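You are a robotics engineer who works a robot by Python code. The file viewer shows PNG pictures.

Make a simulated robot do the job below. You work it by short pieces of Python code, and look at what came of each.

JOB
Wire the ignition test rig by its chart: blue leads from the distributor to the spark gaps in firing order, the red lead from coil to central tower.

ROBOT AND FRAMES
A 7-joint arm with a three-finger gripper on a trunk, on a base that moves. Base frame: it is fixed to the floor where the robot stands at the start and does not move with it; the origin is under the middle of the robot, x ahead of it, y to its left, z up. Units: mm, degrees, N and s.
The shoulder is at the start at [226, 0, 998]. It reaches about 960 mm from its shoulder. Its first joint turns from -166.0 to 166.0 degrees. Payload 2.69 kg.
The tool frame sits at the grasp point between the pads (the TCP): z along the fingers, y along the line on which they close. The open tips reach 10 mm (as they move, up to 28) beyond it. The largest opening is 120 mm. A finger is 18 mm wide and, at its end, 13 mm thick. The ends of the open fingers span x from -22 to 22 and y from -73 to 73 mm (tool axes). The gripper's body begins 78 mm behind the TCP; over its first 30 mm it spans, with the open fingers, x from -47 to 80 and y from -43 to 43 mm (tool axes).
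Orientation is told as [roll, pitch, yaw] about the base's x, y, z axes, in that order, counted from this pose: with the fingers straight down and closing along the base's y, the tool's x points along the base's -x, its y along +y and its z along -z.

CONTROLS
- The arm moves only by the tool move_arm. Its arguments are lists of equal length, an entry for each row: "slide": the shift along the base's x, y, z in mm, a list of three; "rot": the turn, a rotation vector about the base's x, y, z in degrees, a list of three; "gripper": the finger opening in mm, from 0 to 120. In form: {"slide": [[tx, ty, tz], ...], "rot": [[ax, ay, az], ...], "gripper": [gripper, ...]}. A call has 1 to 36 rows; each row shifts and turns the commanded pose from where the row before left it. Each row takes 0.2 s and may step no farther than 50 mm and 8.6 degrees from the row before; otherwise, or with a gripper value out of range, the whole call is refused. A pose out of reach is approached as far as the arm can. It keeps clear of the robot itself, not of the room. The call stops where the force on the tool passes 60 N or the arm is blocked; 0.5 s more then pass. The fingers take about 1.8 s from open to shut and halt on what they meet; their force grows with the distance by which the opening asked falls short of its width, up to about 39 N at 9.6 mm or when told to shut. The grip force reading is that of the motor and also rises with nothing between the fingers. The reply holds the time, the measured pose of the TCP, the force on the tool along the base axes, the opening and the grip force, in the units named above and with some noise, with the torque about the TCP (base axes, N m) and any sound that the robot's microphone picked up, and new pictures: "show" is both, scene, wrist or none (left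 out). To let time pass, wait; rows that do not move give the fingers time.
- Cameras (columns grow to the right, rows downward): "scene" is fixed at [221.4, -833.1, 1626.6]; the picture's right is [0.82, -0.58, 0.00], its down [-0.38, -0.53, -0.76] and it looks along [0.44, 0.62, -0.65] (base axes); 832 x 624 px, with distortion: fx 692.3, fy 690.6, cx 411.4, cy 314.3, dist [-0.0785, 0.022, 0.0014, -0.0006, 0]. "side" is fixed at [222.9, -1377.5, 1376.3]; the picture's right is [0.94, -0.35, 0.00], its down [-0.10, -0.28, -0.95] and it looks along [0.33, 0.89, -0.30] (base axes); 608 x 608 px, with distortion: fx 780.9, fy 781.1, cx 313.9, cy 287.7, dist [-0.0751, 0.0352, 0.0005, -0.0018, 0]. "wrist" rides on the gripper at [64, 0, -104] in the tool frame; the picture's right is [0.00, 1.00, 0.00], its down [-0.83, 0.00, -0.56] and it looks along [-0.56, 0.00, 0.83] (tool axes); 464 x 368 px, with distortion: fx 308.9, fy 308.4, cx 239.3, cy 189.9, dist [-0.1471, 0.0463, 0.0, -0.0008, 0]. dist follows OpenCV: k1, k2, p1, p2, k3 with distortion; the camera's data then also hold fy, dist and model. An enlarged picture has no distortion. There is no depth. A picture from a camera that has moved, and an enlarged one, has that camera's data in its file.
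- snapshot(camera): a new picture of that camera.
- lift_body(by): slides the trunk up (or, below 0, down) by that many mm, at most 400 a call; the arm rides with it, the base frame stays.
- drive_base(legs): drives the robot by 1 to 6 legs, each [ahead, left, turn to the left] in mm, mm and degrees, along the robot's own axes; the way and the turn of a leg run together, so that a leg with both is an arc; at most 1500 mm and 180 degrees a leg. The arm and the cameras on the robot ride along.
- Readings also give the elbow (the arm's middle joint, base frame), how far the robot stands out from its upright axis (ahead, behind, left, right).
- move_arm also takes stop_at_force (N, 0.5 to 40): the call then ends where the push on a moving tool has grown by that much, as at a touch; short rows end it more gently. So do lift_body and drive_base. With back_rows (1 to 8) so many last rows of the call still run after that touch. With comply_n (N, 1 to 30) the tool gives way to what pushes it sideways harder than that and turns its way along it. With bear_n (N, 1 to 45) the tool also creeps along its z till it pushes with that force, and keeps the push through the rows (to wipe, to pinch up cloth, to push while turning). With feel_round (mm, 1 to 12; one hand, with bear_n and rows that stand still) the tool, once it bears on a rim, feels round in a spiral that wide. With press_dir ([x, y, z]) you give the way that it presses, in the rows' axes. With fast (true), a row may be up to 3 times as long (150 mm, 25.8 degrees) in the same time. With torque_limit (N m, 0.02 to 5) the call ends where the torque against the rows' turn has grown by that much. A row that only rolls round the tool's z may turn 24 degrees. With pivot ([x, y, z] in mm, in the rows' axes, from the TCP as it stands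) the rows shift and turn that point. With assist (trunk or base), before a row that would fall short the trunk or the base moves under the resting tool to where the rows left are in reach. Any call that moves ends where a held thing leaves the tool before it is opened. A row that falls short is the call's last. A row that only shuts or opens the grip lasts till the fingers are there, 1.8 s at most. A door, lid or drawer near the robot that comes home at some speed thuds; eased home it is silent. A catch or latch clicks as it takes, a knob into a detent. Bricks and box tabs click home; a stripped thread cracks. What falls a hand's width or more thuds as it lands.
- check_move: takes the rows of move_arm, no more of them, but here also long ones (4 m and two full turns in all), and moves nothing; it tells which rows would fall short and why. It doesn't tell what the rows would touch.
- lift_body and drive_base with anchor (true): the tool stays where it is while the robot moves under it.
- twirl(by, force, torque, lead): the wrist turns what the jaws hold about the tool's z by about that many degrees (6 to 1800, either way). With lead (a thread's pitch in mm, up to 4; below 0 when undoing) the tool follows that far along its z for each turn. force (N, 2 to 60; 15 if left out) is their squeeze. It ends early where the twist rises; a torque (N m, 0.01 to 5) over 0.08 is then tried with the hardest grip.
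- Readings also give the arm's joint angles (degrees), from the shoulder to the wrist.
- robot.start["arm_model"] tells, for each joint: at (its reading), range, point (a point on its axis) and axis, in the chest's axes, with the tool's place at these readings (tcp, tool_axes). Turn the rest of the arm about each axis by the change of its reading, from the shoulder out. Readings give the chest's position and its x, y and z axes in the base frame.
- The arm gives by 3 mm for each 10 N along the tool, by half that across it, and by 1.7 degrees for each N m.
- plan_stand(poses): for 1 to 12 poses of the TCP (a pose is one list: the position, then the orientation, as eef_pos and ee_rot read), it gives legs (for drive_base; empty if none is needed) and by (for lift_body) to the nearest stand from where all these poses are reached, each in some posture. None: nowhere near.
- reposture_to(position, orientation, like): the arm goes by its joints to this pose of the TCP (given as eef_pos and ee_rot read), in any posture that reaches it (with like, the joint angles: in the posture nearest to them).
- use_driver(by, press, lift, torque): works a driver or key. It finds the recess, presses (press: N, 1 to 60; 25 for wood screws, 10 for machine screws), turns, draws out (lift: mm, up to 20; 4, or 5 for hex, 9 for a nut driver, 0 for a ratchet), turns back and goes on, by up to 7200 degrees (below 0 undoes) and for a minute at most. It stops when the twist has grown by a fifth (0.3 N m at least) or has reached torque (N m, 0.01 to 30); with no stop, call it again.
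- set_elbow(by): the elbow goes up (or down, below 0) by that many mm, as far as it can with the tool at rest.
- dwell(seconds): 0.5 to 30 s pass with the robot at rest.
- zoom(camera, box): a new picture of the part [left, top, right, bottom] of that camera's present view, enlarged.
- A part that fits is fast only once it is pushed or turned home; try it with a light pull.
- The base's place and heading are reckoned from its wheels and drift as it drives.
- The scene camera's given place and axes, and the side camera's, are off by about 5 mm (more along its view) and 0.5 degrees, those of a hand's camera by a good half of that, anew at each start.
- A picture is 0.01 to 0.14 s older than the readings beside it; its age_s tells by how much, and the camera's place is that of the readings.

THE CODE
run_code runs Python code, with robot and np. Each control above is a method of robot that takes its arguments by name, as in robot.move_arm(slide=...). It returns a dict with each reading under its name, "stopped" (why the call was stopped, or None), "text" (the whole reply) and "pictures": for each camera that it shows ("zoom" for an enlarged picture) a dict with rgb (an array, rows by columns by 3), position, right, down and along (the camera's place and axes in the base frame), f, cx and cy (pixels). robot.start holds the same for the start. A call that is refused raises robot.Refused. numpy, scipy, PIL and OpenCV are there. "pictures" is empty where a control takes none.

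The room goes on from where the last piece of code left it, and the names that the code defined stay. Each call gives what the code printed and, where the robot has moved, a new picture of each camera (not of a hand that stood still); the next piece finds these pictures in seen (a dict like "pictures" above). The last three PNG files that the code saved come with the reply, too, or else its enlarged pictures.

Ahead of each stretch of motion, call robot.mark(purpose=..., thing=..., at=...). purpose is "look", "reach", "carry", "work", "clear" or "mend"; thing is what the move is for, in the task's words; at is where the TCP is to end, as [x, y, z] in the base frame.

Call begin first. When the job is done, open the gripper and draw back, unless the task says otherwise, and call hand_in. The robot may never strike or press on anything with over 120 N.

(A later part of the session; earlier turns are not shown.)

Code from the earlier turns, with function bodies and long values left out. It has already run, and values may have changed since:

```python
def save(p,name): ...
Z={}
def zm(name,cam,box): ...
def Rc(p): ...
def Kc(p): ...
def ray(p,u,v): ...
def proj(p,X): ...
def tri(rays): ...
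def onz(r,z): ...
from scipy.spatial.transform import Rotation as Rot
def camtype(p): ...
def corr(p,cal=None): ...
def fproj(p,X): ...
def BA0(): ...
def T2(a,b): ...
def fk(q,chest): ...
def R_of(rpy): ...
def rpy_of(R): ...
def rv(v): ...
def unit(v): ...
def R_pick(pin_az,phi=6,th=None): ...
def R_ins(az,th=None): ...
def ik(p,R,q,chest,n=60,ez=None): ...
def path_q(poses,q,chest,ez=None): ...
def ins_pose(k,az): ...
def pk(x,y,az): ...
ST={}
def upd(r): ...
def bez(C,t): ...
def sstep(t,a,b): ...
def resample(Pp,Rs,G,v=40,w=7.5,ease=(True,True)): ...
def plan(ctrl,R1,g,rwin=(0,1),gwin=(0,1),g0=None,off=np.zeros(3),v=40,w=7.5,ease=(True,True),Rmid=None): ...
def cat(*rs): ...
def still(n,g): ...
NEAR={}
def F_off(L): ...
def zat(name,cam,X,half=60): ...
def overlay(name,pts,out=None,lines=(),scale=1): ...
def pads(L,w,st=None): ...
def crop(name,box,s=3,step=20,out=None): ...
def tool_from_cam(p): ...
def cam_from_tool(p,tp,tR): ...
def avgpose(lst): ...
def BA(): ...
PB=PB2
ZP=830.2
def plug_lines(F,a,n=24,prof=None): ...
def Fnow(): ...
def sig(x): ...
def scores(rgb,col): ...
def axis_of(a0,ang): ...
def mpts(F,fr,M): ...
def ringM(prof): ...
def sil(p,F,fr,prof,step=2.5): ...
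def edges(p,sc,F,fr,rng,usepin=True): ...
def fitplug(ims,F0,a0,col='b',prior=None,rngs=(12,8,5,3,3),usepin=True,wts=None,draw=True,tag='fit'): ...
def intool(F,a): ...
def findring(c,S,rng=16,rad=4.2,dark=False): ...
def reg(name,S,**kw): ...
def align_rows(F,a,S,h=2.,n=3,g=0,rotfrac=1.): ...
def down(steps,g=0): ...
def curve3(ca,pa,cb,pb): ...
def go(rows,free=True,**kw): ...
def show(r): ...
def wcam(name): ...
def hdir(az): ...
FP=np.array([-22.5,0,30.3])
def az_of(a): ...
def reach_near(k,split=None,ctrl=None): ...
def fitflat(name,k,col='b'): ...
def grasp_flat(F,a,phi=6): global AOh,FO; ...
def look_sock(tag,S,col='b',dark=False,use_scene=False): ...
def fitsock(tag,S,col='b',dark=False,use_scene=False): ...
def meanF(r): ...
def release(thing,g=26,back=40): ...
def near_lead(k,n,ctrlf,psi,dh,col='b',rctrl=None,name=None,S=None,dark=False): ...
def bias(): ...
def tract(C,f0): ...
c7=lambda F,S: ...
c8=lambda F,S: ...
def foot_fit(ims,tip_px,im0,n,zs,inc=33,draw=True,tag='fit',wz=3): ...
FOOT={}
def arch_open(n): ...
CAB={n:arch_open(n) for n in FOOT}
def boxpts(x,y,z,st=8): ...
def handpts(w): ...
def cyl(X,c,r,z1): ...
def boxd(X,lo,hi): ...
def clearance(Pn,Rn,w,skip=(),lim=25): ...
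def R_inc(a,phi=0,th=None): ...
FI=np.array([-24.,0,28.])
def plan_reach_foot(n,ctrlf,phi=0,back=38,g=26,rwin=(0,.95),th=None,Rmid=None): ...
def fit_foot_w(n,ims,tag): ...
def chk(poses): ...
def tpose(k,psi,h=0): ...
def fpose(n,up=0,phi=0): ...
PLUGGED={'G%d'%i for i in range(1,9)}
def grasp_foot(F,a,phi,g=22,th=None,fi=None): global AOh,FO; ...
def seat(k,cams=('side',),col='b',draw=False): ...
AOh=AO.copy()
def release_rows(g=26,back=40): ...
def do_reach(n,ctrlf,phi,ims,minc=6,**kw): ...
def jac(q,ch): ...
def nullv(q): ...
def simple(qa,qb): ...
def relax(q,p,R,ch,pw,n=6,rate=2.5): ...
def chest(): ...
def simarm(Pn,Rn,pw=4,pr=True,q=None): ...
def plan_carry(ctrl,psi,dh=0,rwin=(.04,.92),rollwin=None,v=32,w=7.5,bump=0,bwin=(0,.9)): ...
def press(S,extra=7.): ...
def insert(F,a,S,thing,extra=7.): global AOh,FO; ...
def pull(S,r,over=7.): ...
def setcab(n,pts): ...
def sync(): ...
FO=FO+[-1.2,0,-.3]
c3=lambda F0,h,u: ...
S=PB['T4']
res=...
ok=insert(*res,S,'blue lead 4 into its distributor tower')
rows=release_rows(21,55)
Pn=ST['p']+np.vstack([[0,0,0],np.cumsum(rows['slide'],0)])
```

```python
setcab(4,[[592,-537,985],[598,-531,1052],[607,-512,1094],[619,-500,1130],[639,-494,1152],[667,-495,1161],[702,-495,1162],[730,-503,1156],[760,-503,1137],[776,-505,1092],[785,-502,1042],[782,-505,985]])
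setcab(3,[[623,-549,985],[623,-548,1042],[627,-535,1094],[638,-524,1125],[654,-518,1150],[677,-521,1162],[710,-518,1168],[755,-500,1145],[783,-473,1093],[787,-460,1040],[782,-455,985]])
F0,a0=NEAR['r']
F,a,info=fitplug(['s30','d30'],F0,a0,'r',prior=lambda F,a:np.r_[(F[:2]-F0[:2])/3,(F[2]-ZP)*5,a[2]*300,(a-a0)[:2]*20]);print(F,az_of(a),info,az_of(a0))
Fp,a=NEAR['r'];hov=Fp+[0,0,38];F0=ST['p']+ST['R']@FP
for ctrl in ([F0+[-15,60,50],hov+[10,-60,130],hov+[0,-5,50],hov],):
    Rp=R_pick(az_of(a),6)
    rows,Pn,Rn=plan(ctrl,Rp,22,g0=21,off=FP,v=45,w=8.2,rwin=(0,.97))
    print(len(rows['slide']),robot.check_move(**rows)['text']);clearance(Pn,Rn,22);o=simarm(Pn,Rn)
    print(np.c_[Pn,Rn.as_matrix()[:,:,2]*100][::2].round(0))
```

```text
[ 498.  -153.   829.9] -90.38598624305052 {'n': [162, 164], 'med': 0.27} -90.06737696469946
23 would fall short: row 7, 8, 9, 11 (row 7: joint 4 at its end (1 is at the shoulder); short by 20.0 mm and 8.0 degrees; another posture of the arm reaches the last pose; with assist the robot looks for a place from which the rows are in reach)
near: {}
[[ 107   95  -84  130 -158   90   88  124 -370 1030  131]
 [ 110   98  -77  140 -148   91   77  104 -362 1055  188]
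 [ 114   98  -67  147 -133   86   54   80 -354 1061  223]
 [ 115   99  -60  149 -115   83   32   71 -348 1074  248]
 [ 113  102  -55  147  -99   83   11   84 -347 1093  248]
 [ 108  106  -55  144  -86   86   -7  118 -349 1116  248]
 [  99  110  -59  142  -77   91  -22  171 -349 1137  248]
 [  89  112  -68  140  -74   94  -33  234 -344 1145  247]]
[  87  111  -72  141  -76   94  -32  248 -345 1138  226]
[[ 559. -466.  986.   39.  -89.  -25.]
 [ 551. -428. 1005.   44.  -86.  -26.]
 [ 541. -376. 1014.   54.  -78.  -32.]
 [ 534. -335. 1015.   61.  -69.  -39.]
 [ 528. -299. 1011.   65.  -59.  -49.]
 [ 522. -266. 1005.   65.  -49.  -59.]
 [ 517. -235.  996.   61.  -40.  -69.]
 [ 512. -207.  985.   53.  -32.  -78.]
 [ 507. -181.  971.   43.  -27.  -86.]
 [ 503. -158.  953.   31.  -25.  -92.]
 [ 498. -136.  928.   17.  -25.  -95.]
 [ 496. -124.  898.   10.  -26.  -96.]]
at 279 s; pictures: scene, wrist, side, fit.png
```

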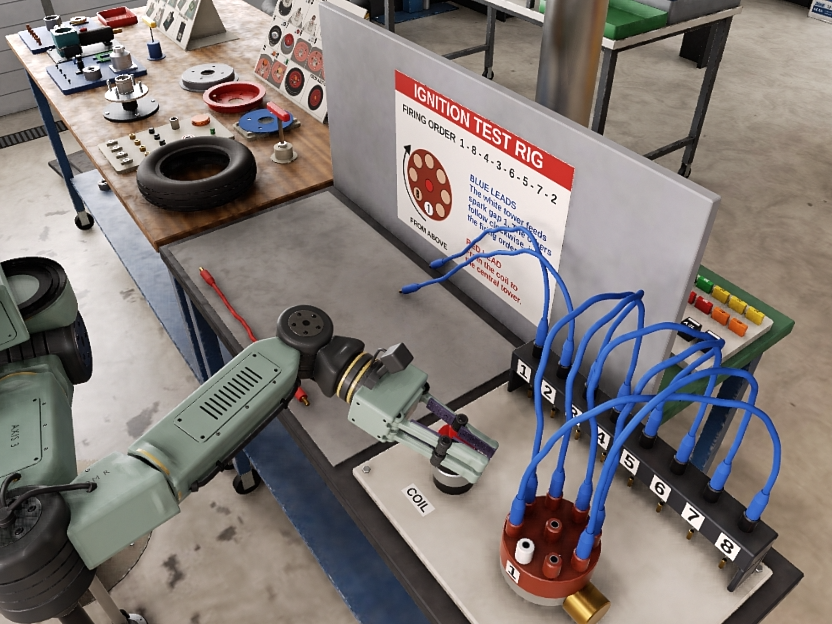

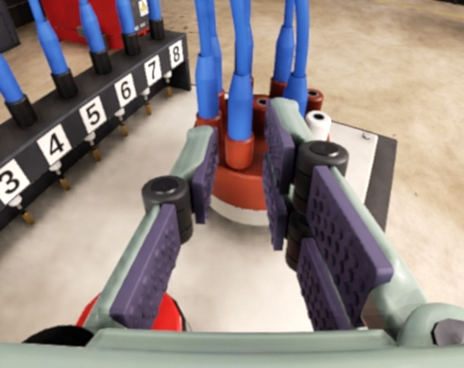

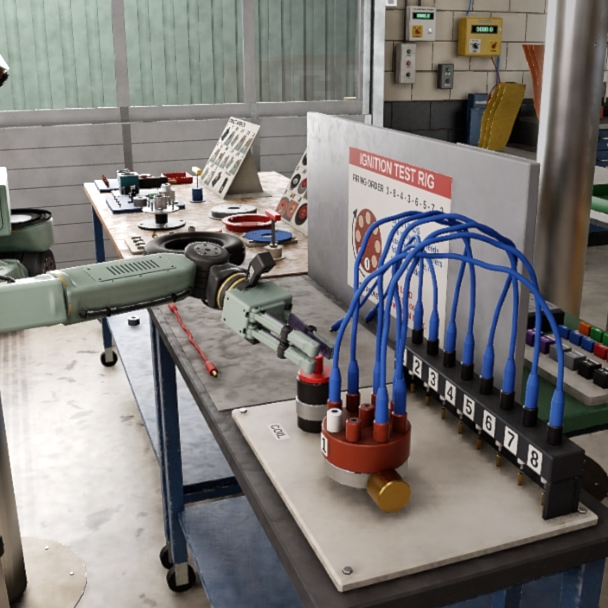

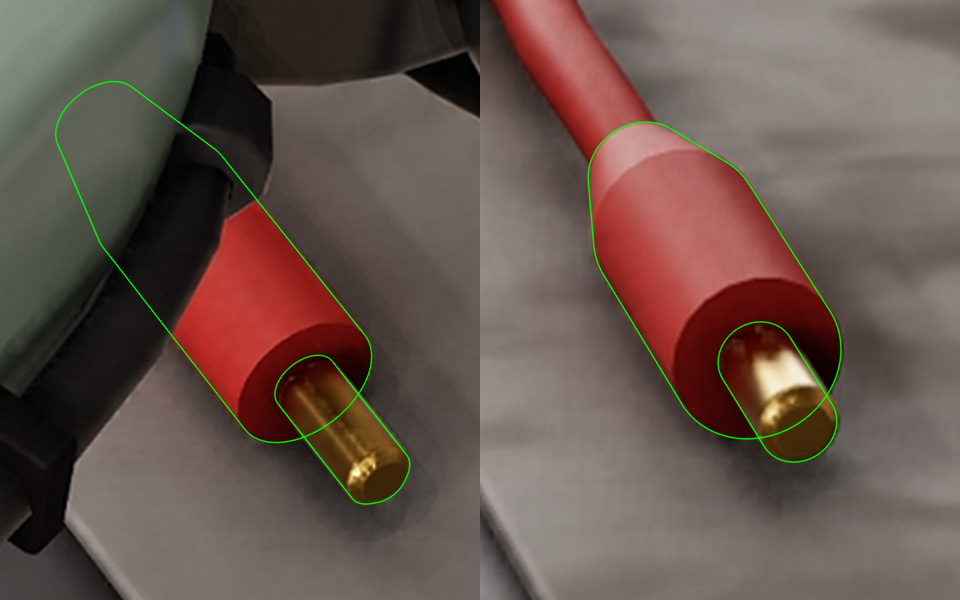

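```python
NEAR['r']=(np.r_[F[:2],ZP],unit([-np.cos(np.radians(-90.3)),-np.sin(np.radians(-90.3)),0]))
Fp,a=NEAR['r'];hov=Fp+[0,0,38];F0=ST['p']+ST['R']@FP;Rp=R_pick(az_of(a),6)
Rm=(Rot.from_rotvec(.5*Rot.from_matrix(Rp@ST['R'].T).as_rotvec())*Rot.from_matrix(ST['R'])).as_matrix()
zt=Rm[:,2];Rm2=rv(unit(np.cross(zt,[0,0,-1.]))*15)@Rm
for ctrl,rm in (([F0+[-10,60,60],[590,-260,1020],hov+[10,-5,60],hov],None),([F0+[-15,60,50],hov+[30,-60,130],hov+[0,-5,50],hov],Rm2)):
    rows,Pn,Rn=plan(ctrl,Rp,22,g0=21,off=FP,v=45,w=8.2,rwin=(0,.97),Rmid=rm)
    print(len(rows['slide']),robot.check_move(**rows)['text']);clearance(Pn,Rn,22);o=simarm(Pn,Rn)
    print(np.c_[Pn,Rn.as_matrix()[:,:,2]*100][::2].round(0))
```

```text
23 every row is in reach
near: {}
[[ 107   95  -84  130 -158   90   88  124 -370 1030  131]
 [ 108   98  -76  137 -147   90   76  116 -364 1057  194]
 [ 110   99  -68  142 -133   86   53  102 -360 1065  229]
 [ 111  100  -62  142 -116   83   30  101 -356 1078  248]
 [ 108  103  -58  140 -101   83    9  114 -355 1097  248]
 [ 104  107  -58  138  -87   86  -10  143 -353 1120  248]
 [  97  111  -61  137  -78   91  -25  187 -349 1140  248]
 [  88  112  -69  139  -74   94  -34  239 -343 1146  248]]
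[  87  111  -72  141  -76   93  -32  248 -345 1139  226]
[[ 559. -466.  986.   39.  -89.  -25.]
 [ 558. -430. 1009.   44.  -86.  -26.]
 [ 559. -385. 1022.   54.  -78.  -32.]
 [ 559. -348. 1025.   61.  -69.  -40.]
 [ 558. -314. 1024.   65.  -59.  -49.]
 [ 556. -283. 1018.   65.  -49.  -59.]
 [ 552. -252. 1009.   61.  -40.  -69.]
 [ 545. -223.  997.   53.  -32.  -78.]
 [ 537. -195.  982.   43.  -27.  -86.]
 [ 526. -168.  962.   30.  -25.  -92.]
 [ 510. -140.  932.   16.  -25.  -95.]
 [ 497. -124.  898.   10.  -26.  -96.]]
23 every row is in reach
near: {}
[[ 107   95  -84  130 -158   90   88  124 -370 1030  131]
 [ 110   98  -75  138 -144   89   76  104 -361 1059  198]
 [ 113  100  -65  140 -123   85   52   87 -353 1074  248]
 [ 112  103  -59  138 -103   84   30   92 -349 1095  248]
 [ 108  106  -58  135  -88   86   10  116 -349 1116  248]
 [ 103  109  -59  134  -78   90   -7  149 -348 1134  248]
 [  96  111  -62  136  -74   93  -22  190 -347 1144  248]
 [  89  112  -68  139  -73   94  -33  236 -344 1146  248]]
[  87  111  -72  141  -76   94  -32  248 -346 1138  226]
[[ 559. -466.  986.   39.  -89.  -25.]
 [ 552. -429. 1005.   44.  -85.  -28.]
 [ 546. -384. 1015.   53.  -75.  -39.]
 [ 543. -348. 1017.   58.  -64.  -51.]
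 [ 540. -315. 1016.   58.  -52.  -62.]
 [ 537. -284. 1011.   54.  -41.  -73.]
 [ 533. -253. 1003.   47.  -33.  -82.]
 [ 528. -221.  992.   39.  -27.  -88.]
 [ 521. -191.  976.   31.  -24.  -92.]
 [ 512. -163.  957.   22.  -23.  -95.]
 [ 502. -138.  929.   14.  -25.  -96.]
 [ 496. -124.  898.   10.  -26.  -96.]]
at 279 s; pictures: scene, wrist, side
```

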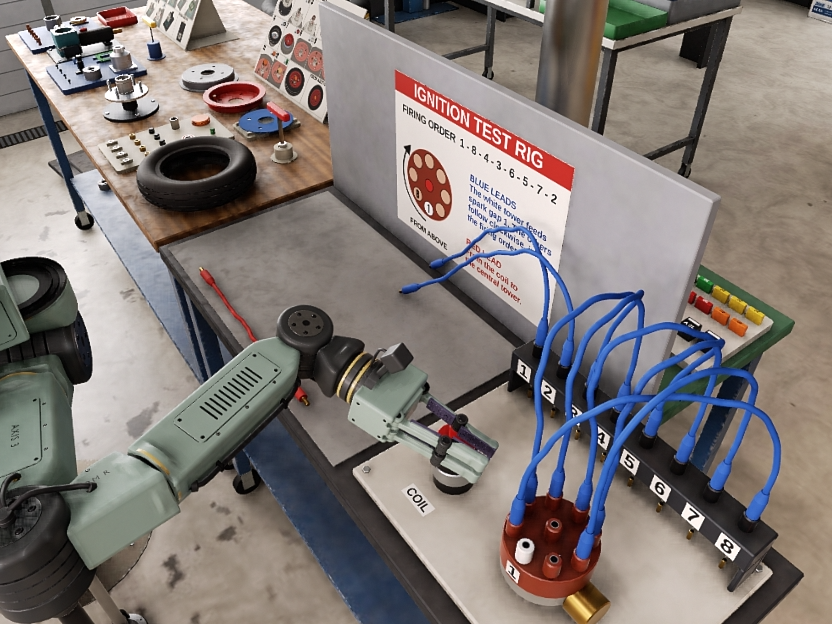

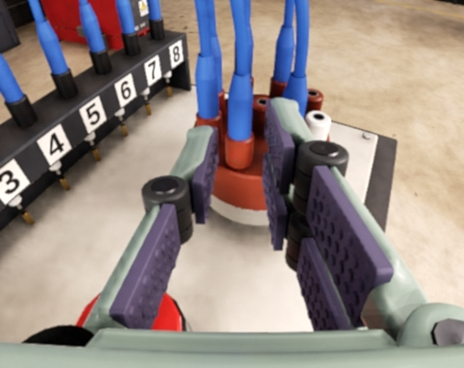

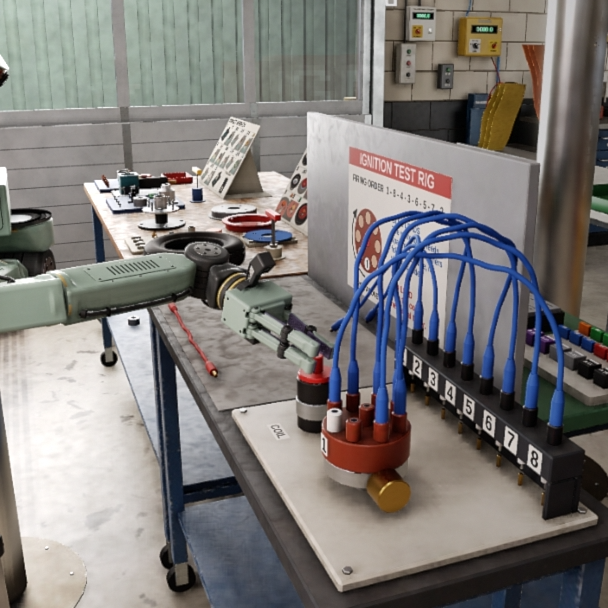

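```python
robot.mark(purpose='reach',thing='red lead',at=(Pn[-1]-[0,0,38]).tolist());r=go(rows)
zm('wpr','wrist',[150,30,310,190]);wcam('wpr')
F,a=fitflat('wpr','r','r')
```

```text
t 284.0 p [494.2, -122.1, 892.0] rpy [6.7, -14.6, -92.2] F [-0.3, -0.3, -0.5] open 21.1 0.1 q [87, 111, -72, 142, -76, 93, -32] elb [247, -344, 1138] 
wpr (374, 464, 3) 684.6 253.6 373.4
plug [ 497.6 -155.7  830.2] diff [-0.4 -2.7  0. ] az -90.1 {'n': [192], 'med': 0.42}
at 284 s; pictures: scene, wrist, side, wpr.png, fit.png
```

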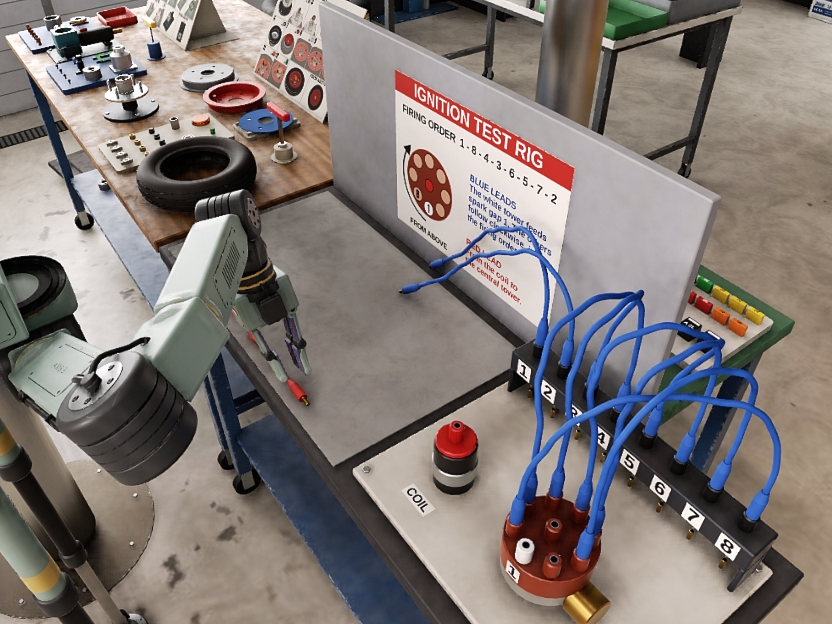

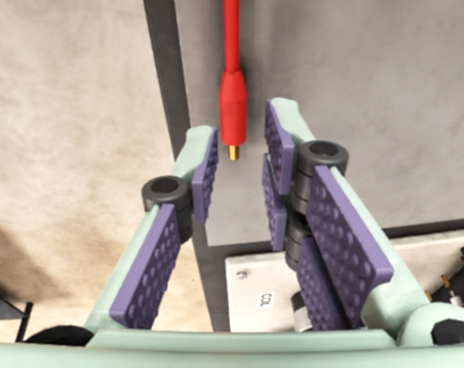

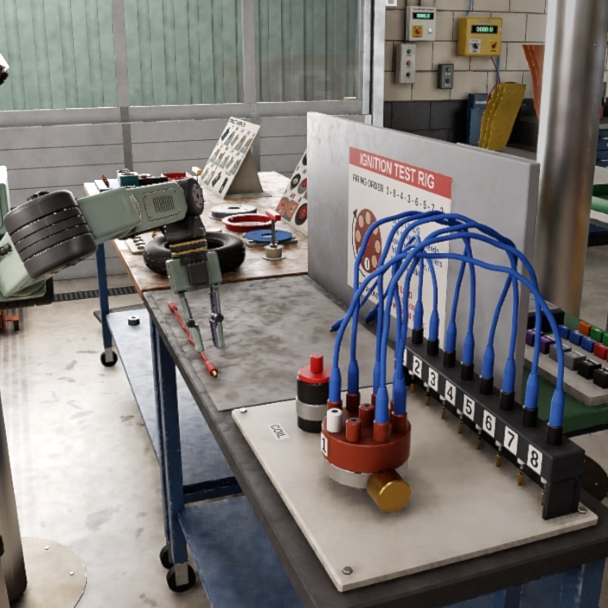

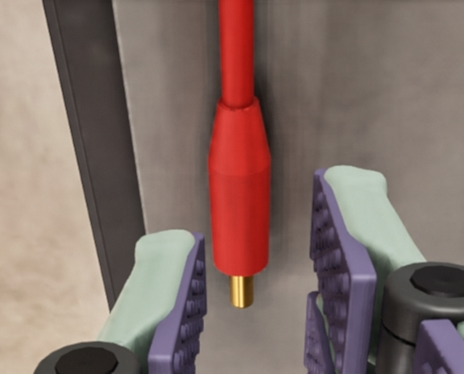

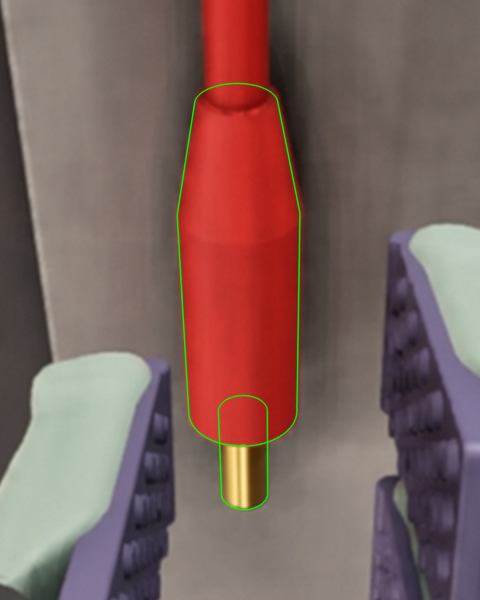

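```python
r=grasp_flat(F,a)
S=PB['TC']
rows,Pn,Rn=plan_carry([Fnow()+[0,-10,90],[505,-330,940],[500,-520,950],[470,-650,1020],S+[-45,-19,40],S+[0,0,27]],22,0,rwin=(.12,.8),rollwin=(.05,.6),v=34)
clearance(Pn,Rn,15,skip=('TC',));o=simarm(Pn,Rn)
print(np.c_[Pn+Rn.apply(FO),Rn.apply(AOh)*100,Rn.as_matrix()[:,:,2]*100][::2].round(0))
```

```text
t 286.1 p [496.4, -123.6, 854.6] rpy [6.3, -14.8, -91.9] F [1.9, -0.9, 6.1] open 14.8 38.6 q [86, 110, -79, 143, -82, 90, -30] elb [254, -351, 1128] ['mean force: [2.25, -0.52, 5.35]']
in hand (array([-22.7,  -1.9,  31.6]), 'tilt 14.8 side 0.0')
22 roll -62 every row is in reach
near: {'table': (3.2, 'tips', 0.0), 'lead7': (10.5, 'tips', 20.0), 'T7': (9.4, 'tips', 20.5), 'T8': (14.6, 'tips', 21.5), 'lead8': (15.6, 'tips', 21.5), 'lead5': (16.7, 'tips', 22.0), 'T4': (21.3, 'tips', 22.0), 'T5': (18.8, 'tips', 22.0), 'lead4': (23.2, 'tips', 22.0)}
[[  86  109  -79  143  -82   91  -30  254 -350 1124  189]
 [  97  109  -68  142  -80   91  -40  185 -353 1130  239]
 [ 118   97  -62  136  -77   81  -62   54 -344 1057  250]
 [ 125   86  -63  121  -70   75  -76   11 -328  988  248]
 [ 124   79  -62  103  -62   74  -79   20 -329  946  250]
 [ 118   77  -59   85  -55   75  -74   53 -343  937  250]
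 [ 104   84  -60   51  -43   85  -72  138 -373  980  238]
 [  97   83  -60   49  -45   82  -70  178 -376  972  192]]
[  97   83  -60   49  -45   81  -70  179 -376  971  189]
[[ 498. -156.  830.    0.  100.    0.   10.  -26.  -96.]
 [ 498. -169.  862.    0.  100.    0.   12.  -26.  -96.]
 [ 499. -222.  898.    0.  100.    7.   28.  -19.  -94.]
 [ 499. -280.  918.    0.   97.   23.   44.   -5.  -90.]
 [ 499. -339.  933.    0.   92.   40.   59.    7.  -81.]
 [ 499. -396.  946.    0.   82.   57.   71.   16.  -69.]
 [ 499. -452.  958.    0.   69.   72.   80.   21.  -56.]
 [ 501. -504.  969.    0.   52.   85.   87.   23.  -44.]
 [ 507. -554.  980.    0.   30.   95.   90.   27.  -35.]
 [ 527. -591.  987.    0.    5.  100.   90.   35.  -27.]
 [ 576. -587.  977.   -0.   -0.  100.   90.   36.  -26.]
 [ 592. -580.  972.   -0.   -0.  100.   90.   36.  -26.]]
at 286 s; pictures: scene, wrist, side
```

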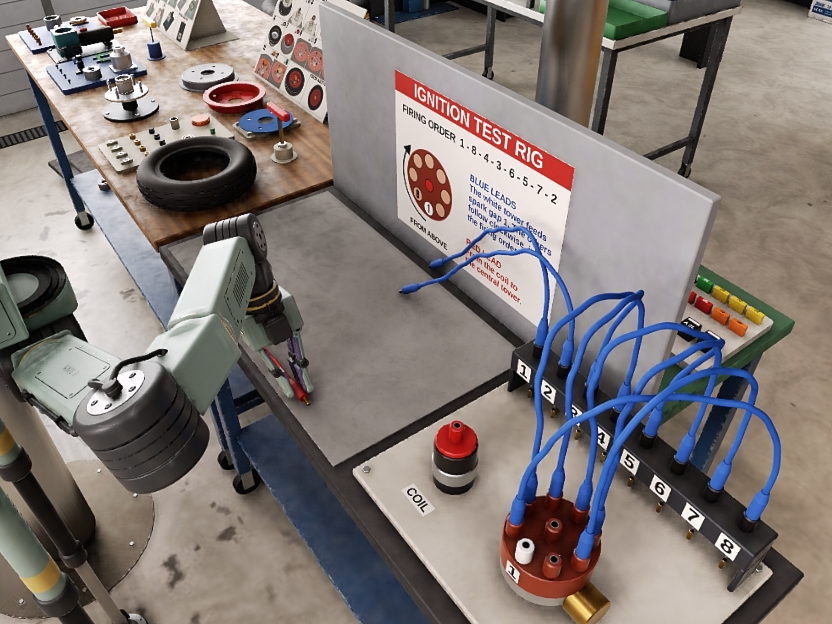

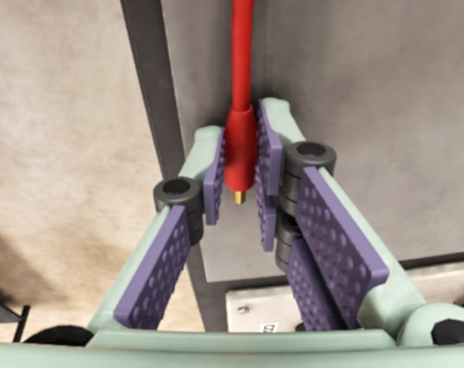

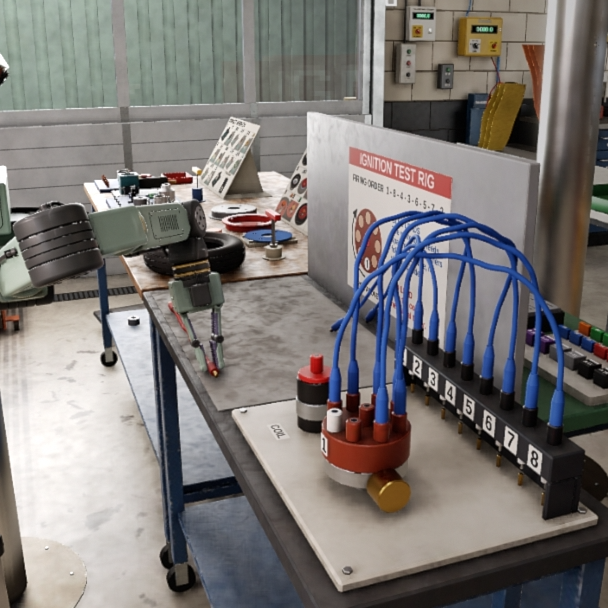

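```python
FO[1]=-.5
rows,Pn,Rn=plan_carry([Fnow()+[0,-10,90],[505,-330,940],[500,-520,950],[470,-650,1020],S+[-45,-19,40],S+[0,0,27]],22,0,rwin=(.12,.8),rollwin=(.05,.6),v=28)
robot.mark(purpose='carry',thing='red lead to the central tower',at=(Pn[-1]-[0,0,27]).tolist());r=go(rows)
if not r['stopped']: res=look_sock('tc',S,col='r',use_scene=True)
```

```text
25 roll -62 every row is in reach
t 291.4 p [568.4, -588.1, 999.4] rpy [0.4, 75.0, -157.4] F [-0.2, 0.1, -0.9] open 14.8 39.4 q [94, 78, -46, 50, -58, 86, -66] elb [194, -374, 940] 
wtc (374, 464, 3) 706.9 230.1 222.4
wrist ring [229.7 267.1] shift [ 1.  -0.5  0.6] 73
wrist+grasp (array([-22.1,   0.5,  31.7]), 'tilt 13.6 side 0.7') [-0.4 -0.1  8.5] [ 1.4  0.1 57.3] {'n': [149], 'med': 0.81}
both (array([-21.8,   0.5,  30.5]), 'tilt 15.5 side 0.4') tip-socket [-0.9 -0.4  9.1] lean [-0.5 -0.4 57.3] {'n': [147, 98, 81], 'med': 0.59}
at 293 s; pictures: scene, wrist, side, dtc.png, stc.png, fit.png
```

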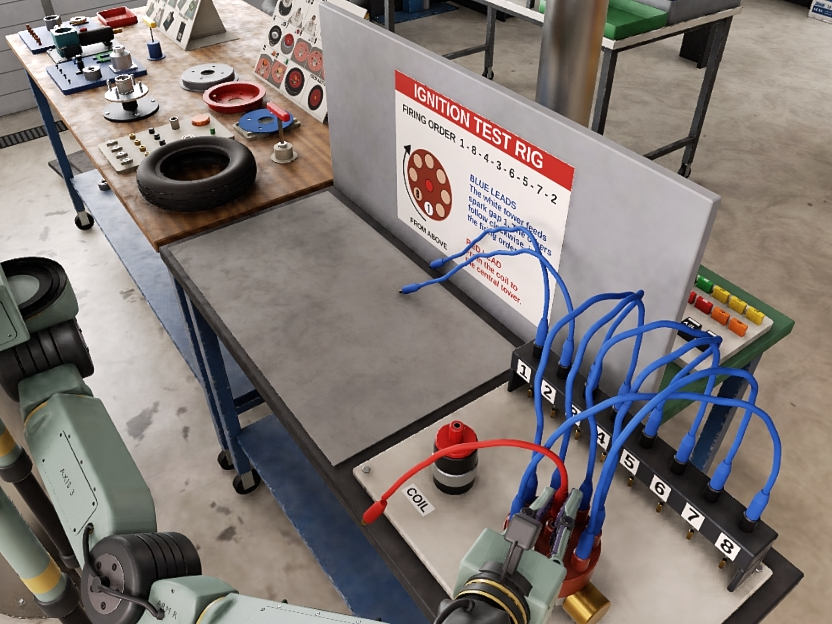

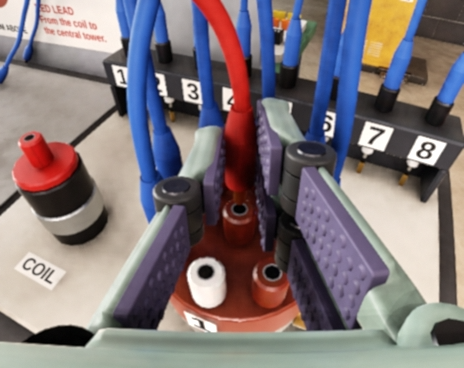

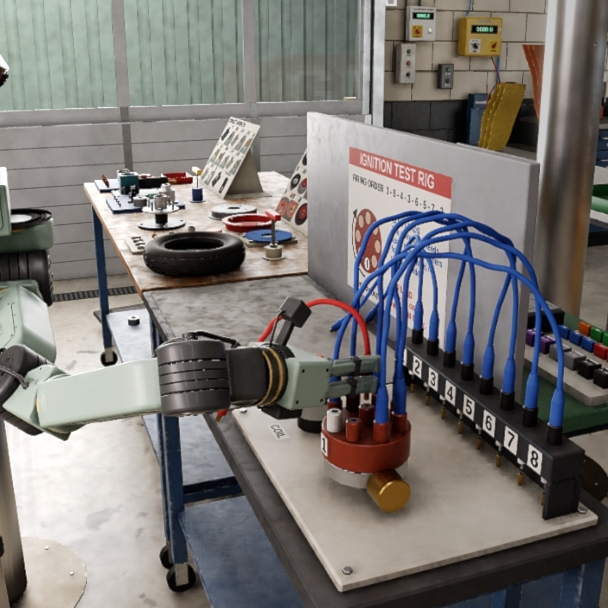

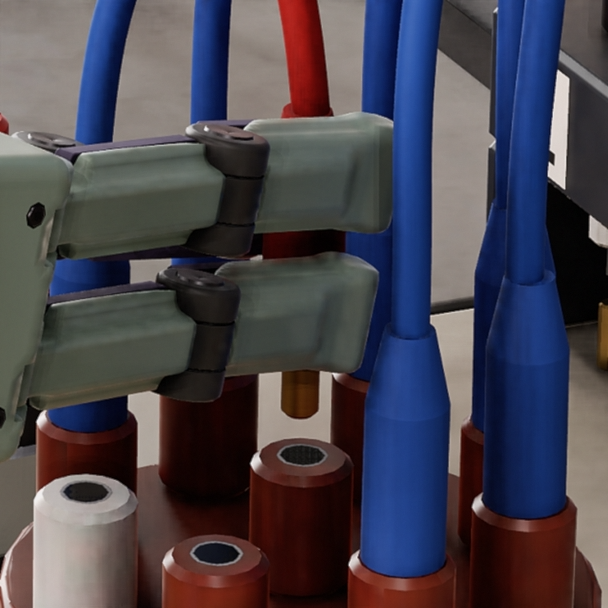

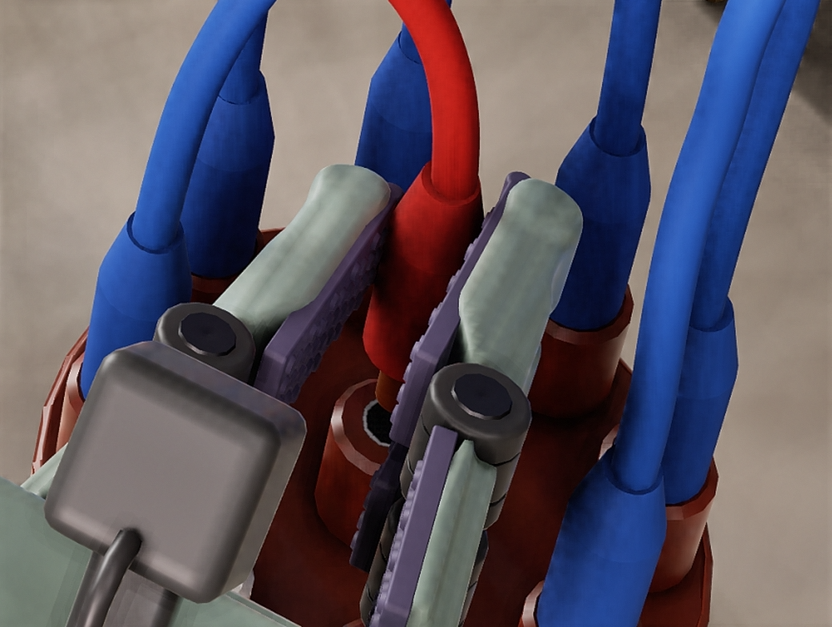

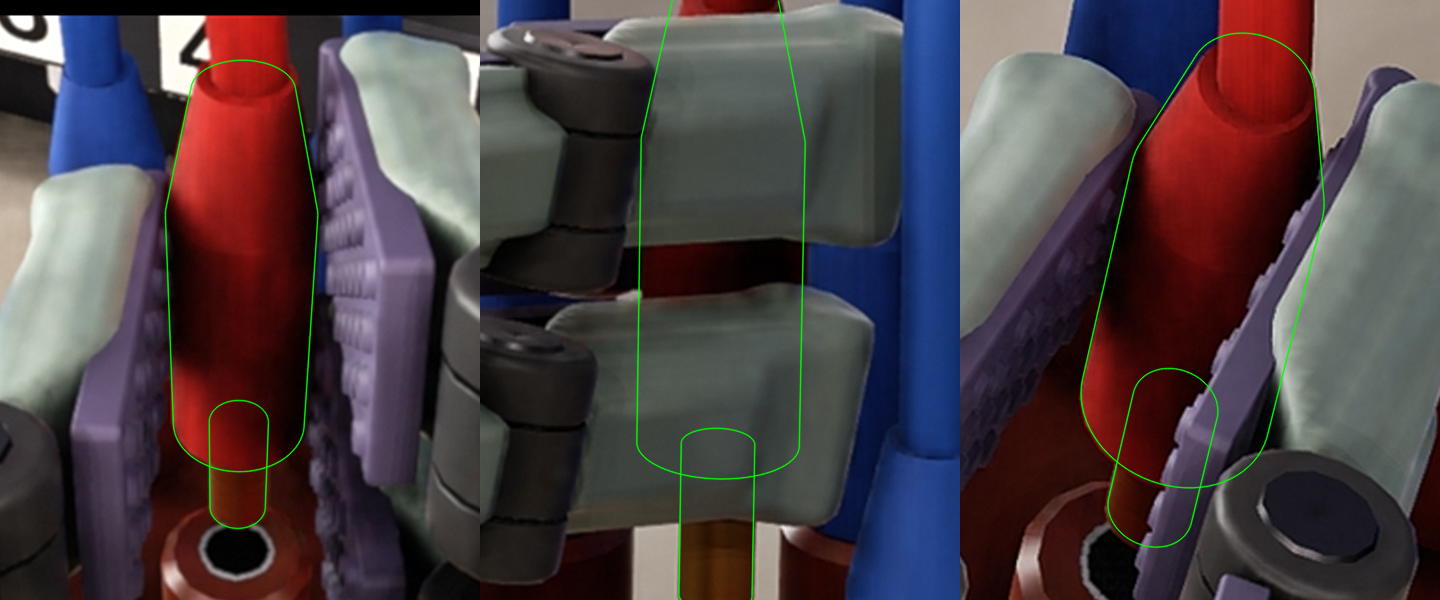

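```python
print(bias())
ok=insert(res[0],res[1],S+bias()*.5,'red lead into the central tower');print(ok)
zat('dtcb','side',S+[0,0,20],half=45)
```

```text
[0.5 0.2 0. ]
t 294.0 p [568.9, -589.1, 988.1] rpy [0.5, 74.7, -157.1] F [0.5, -1.3, 5.7] open 14.8 39.1 q [94, 77, -47, 51, -58, 86, -66] elb [191, -374, 937] 
 depth [-0.6 -1.6 13.5]
t 295.9 p [568.8, -588.4, 973.4] rpy [2.0, 75.5, -156.0] F [2.8, -3.1, 11.1] open 14.8 38.6 q [95, 75, -47, 52, -59, 85, -67] elb [190, -370, 928] ['heard: snap']
 depth [ 0.2 -1.   0.1]
t 297.1 p [569.3, -588.5, 973.7] rpy [0.6, 74.7, -157.1] F [0.3, -1.5, 0.3] open 14.8 38.9 q [94, 75, -47, 52, -59, 86, -67] elb [194, -373, 932] ['mean force: [0.88, -1.02, 0.09]']
t 298.3 p [569.7, -587.3, 974.6] rpy [-0.3, 74.1, -157.8] F [-0.4, 0.8, -6.1] open 14.8 38.4 q [94, 76, -47, 51, -59, 86, -67] elb [194, -370, 931] ['mean force: [-0.41, 0.54, -5.2]']
 pull -5.2 rose -0.4
True
at 298 s; pictures: scene, wrist, side, dtcb.png
```

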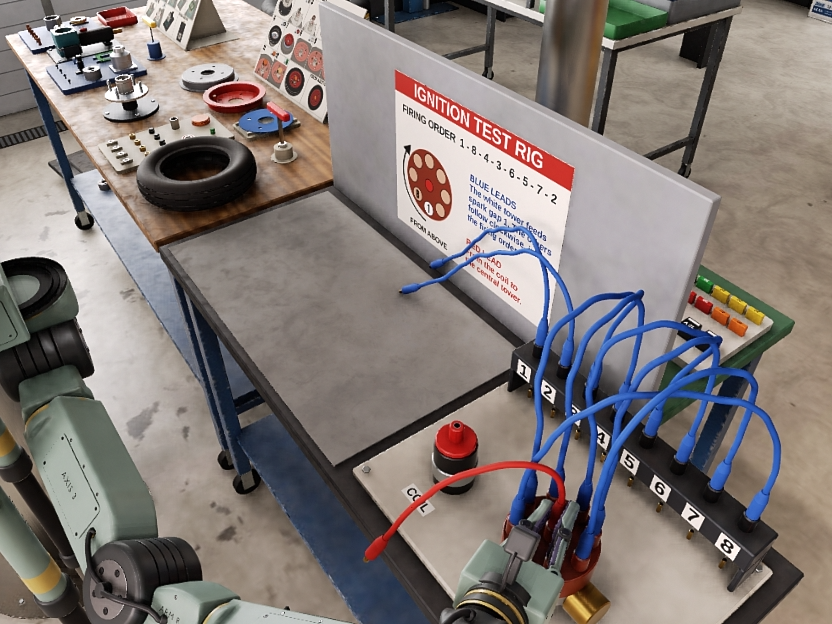

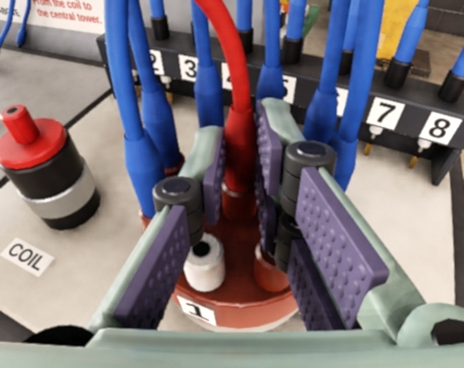

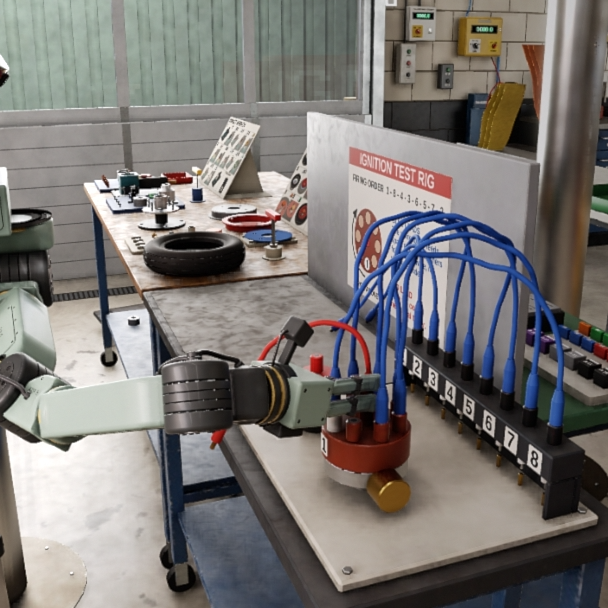

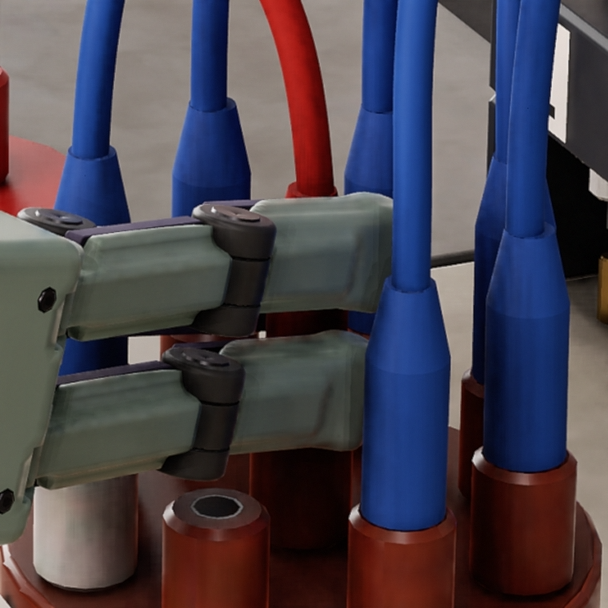

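```python
r=release('red lead',g=22,back=85);PLUGGED.add('TC')
seat('TC',col='r')
zm('s31','scene',[340,420,610,622]);zm('d31','side',[170,280,410,520])
```

```text
t 300.3 p [490.8, -620.3, 990.2] rpy [0.2, 74.3, -157.6] F [0.7, -0.1, 0.2] open 21.5 0.0 q [98, 80, -45, 42, -57, 95, -71] elb [171, -374, 952] 
TC boot above socket -0.6 lean [-1.6 -1.8] {'n': [227], 'med': 0.17}
s31 (627, 832, 3) 2083.8 219.6 -319.6
d31 (608, 608, 3) 1962.8 364.1 19.5
at 300 s; pictures: scene, wrist, side, seatside.png, s31.png, d31.png
```

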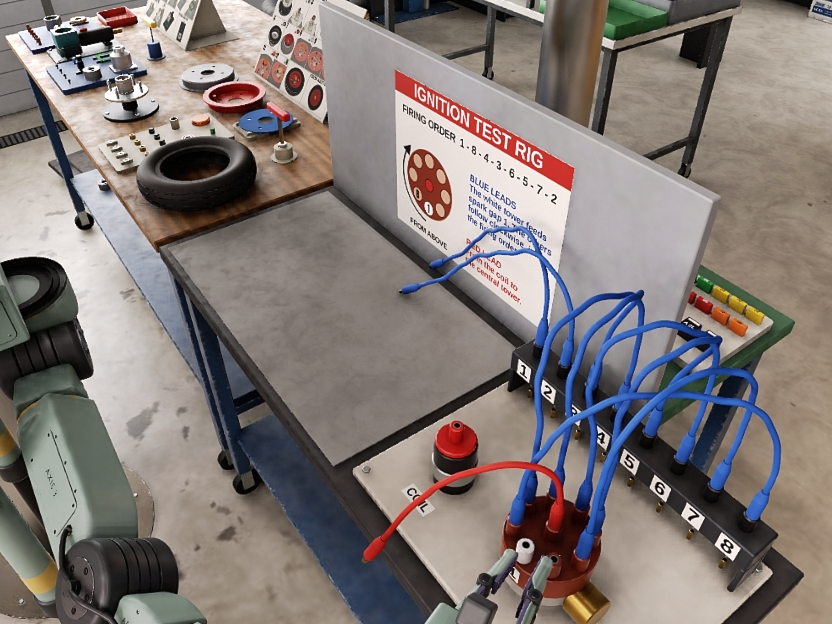

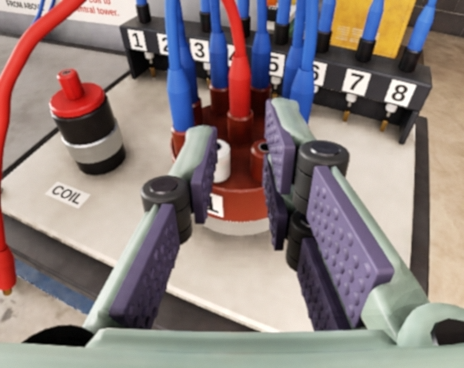

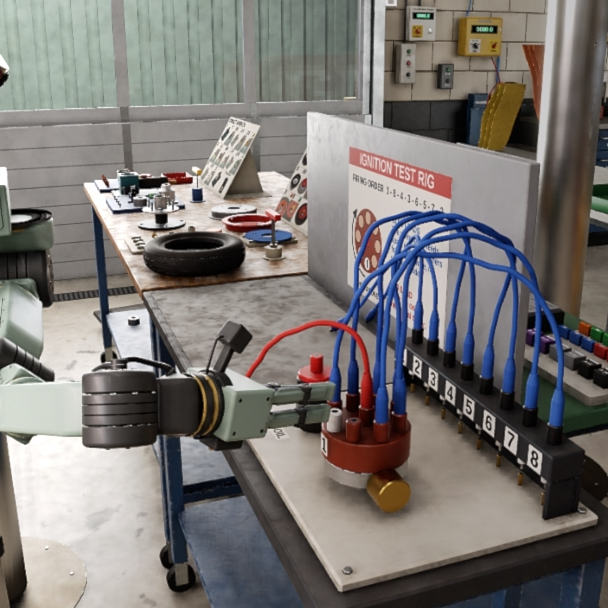

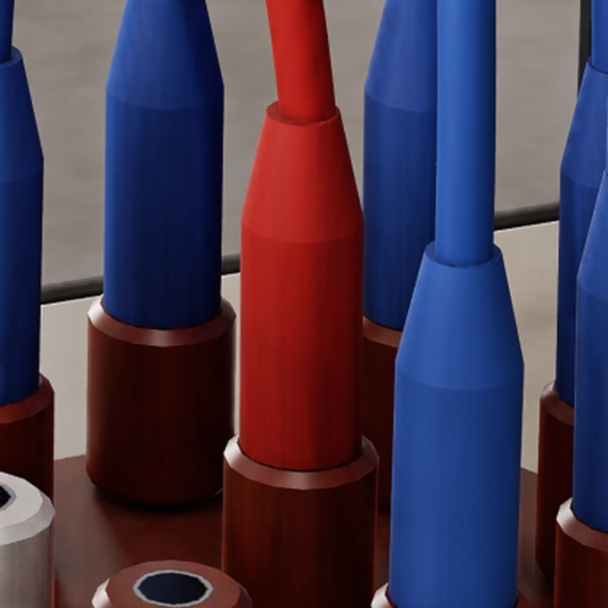

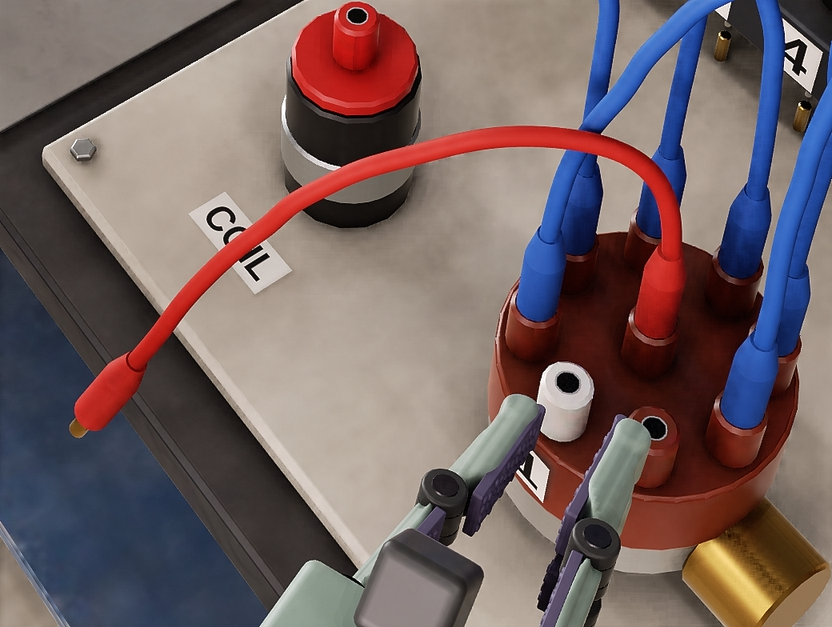

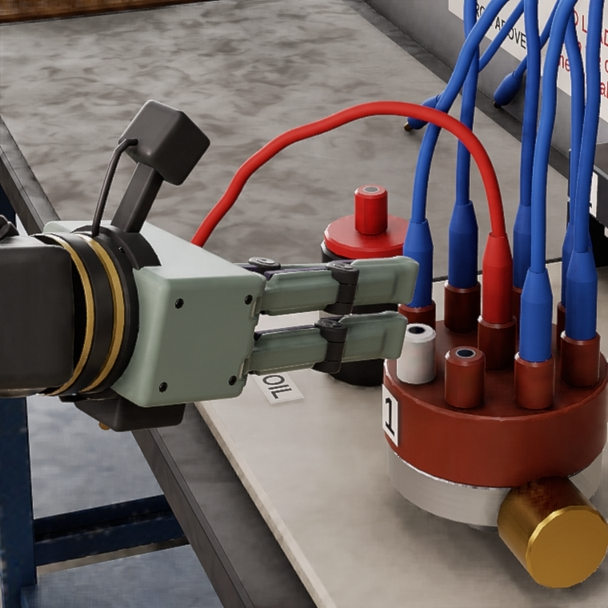

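```python
X,e=tri([ray(corr(Z['s31']),73,434),ray(corr(Z['d31']),103,429)])[:2];print(X,e)
zat('s32','scene',X+[5,-5,25],half=40);zm('w32','wrist',[0,200,130,330]);wcam('w32')
curve3('s31',[(668,255),(665,195),(630,155),(570,138),(480,140),(380,165),(290,208),(220,265),(170,320)],'d31',[(497,235),(490,185),(465,135),(425,114),(380,108),(330,122),(280,141),(245,172),(220,208),(197,243)])
```

```text
[ 421.9 -444.3  845.3] [0.63160850471238, 0.6316085047123253]
w32 (374, 464, 3) 793.9 693.1 -26.6
(668, 255) [[545.0, -611.0, 1066.0]]
(665, 195) []
(630, 155) [[602.0, -547.0, 998.0], [579.0, -565.0, 1038.0]]
(570, 138) [[563.0, -551.0, 1045.0]]
(480, 140) [[539.0, -533.0, 1043.0]]
(380, 165) [[512.0, -514.0, 1029.0]]
(290, 208) [[488.0, -495.0, 1002.0]]
(220, 265) [[470.0, -479.0, 964.0]]
(170, 320) []
at 300 s; pictures: s32.png, w32.png
```

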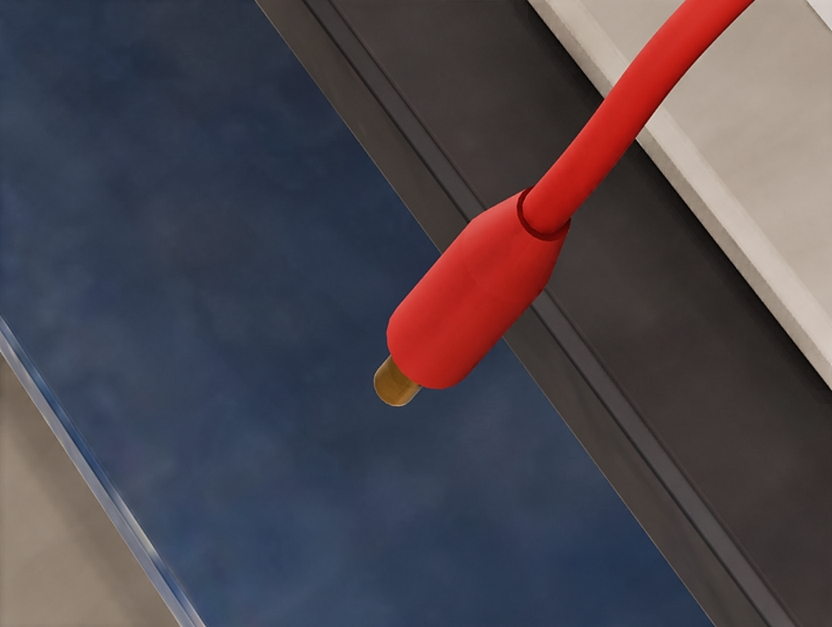

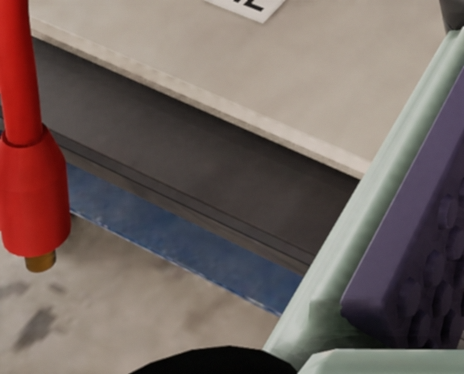

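```python
a0=unit([.33,-.26,.9]);F0=X+[1,-1,1]+16*a0
F,a,info=fitplug(['s32','w32'],F0,a0,'r',prior=lambda F,a:np.r_[(F-F0)/4,(a-a0)*57.3/8],rngs=(25,16,10,6,3,3),wts=[1,.7]);print(F,F-16*a,az_of(a),np.degrees(np.arcsin(a[2])),info)
FOOT['r']=(F,a)
setcab('r',[[592,-580,985],[589,-576,1015],[579,-565,1038],[563,-551,1045],[539,-533,1043],[512,-514,1029],[488,-495,1002],[470,-479,964],(F+44*a).tolist(),(F-16*a).tolist()])
for phi in (40,55,70):
    Rp=R_inc(a,phi);print(phi,Rp[:,2]*100,np.degrees(np.arctan2(Rp[1,2],Rp[0,2])))
F0_=ST['p']+ST['R']@FI
Rp=R_inc(a,55);hov=F-Rp[:,2]*42
rows,Pn,Rn=plan([F0_+[-75,-10,-5],hov-Rp[:,2]*70+[0,-30,0],hov],Rp,34,g0=ST['g'],off=FI,v=35,w=8)
print(len(rows['slide']),robot.check_move(**rows)['text']);clearance(Pn,Rn,34,lim=40);o=simarm(Pn,Rn);print((Pn+Rn.apply(FI)).round(0))
```

```text
[ 427.1 -450.8  865. ] [ 422.  -446.2  850.5] 138.30350741149797 64.86962315411868 {'n': [227, 94], 'med': 0.21}
40 [ 83.1   9.1 -54.9] 6.255671295785887
55 [ 81.9  33.  -47. ] 21.96747549673256
70 [ 74.5  55.2 -37.5] 36.53031057311939
10 every row is in reach
near: {'leadr': (33.2, 'tips', 10.0)}
[[  99   81  -50   41  -52   93  -73  168 -375  965  222]
 [ 112   84  -66   53  -40   90  -67   91 -362  974  247]
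 [ 129   80  -70   78  -42   85  -53   -3 -314  946  247]
 [ 135   77  -73   94  -46   79  -41  -32 -289  928  247]]
[ 135   77  -73   94  -46   79  -40  -31 -289  926  247]
[[ 510. -614.  960.]
 [ 499. -614.  959.]
 [ 475. -611.  956.]
 [ 444. -598.  949.]
 [ 418. -579.  940.]
 [ 396. -555.  929.]
 [ 380. -527.  917.]
 [ 376. -497.  902.]
 [ 382. -477.  892.]
 [ 390. -468.  887.]
 [ 393. -465.  885.]]
at 300 s; pictures: scene, wrist, side, fit.png
```

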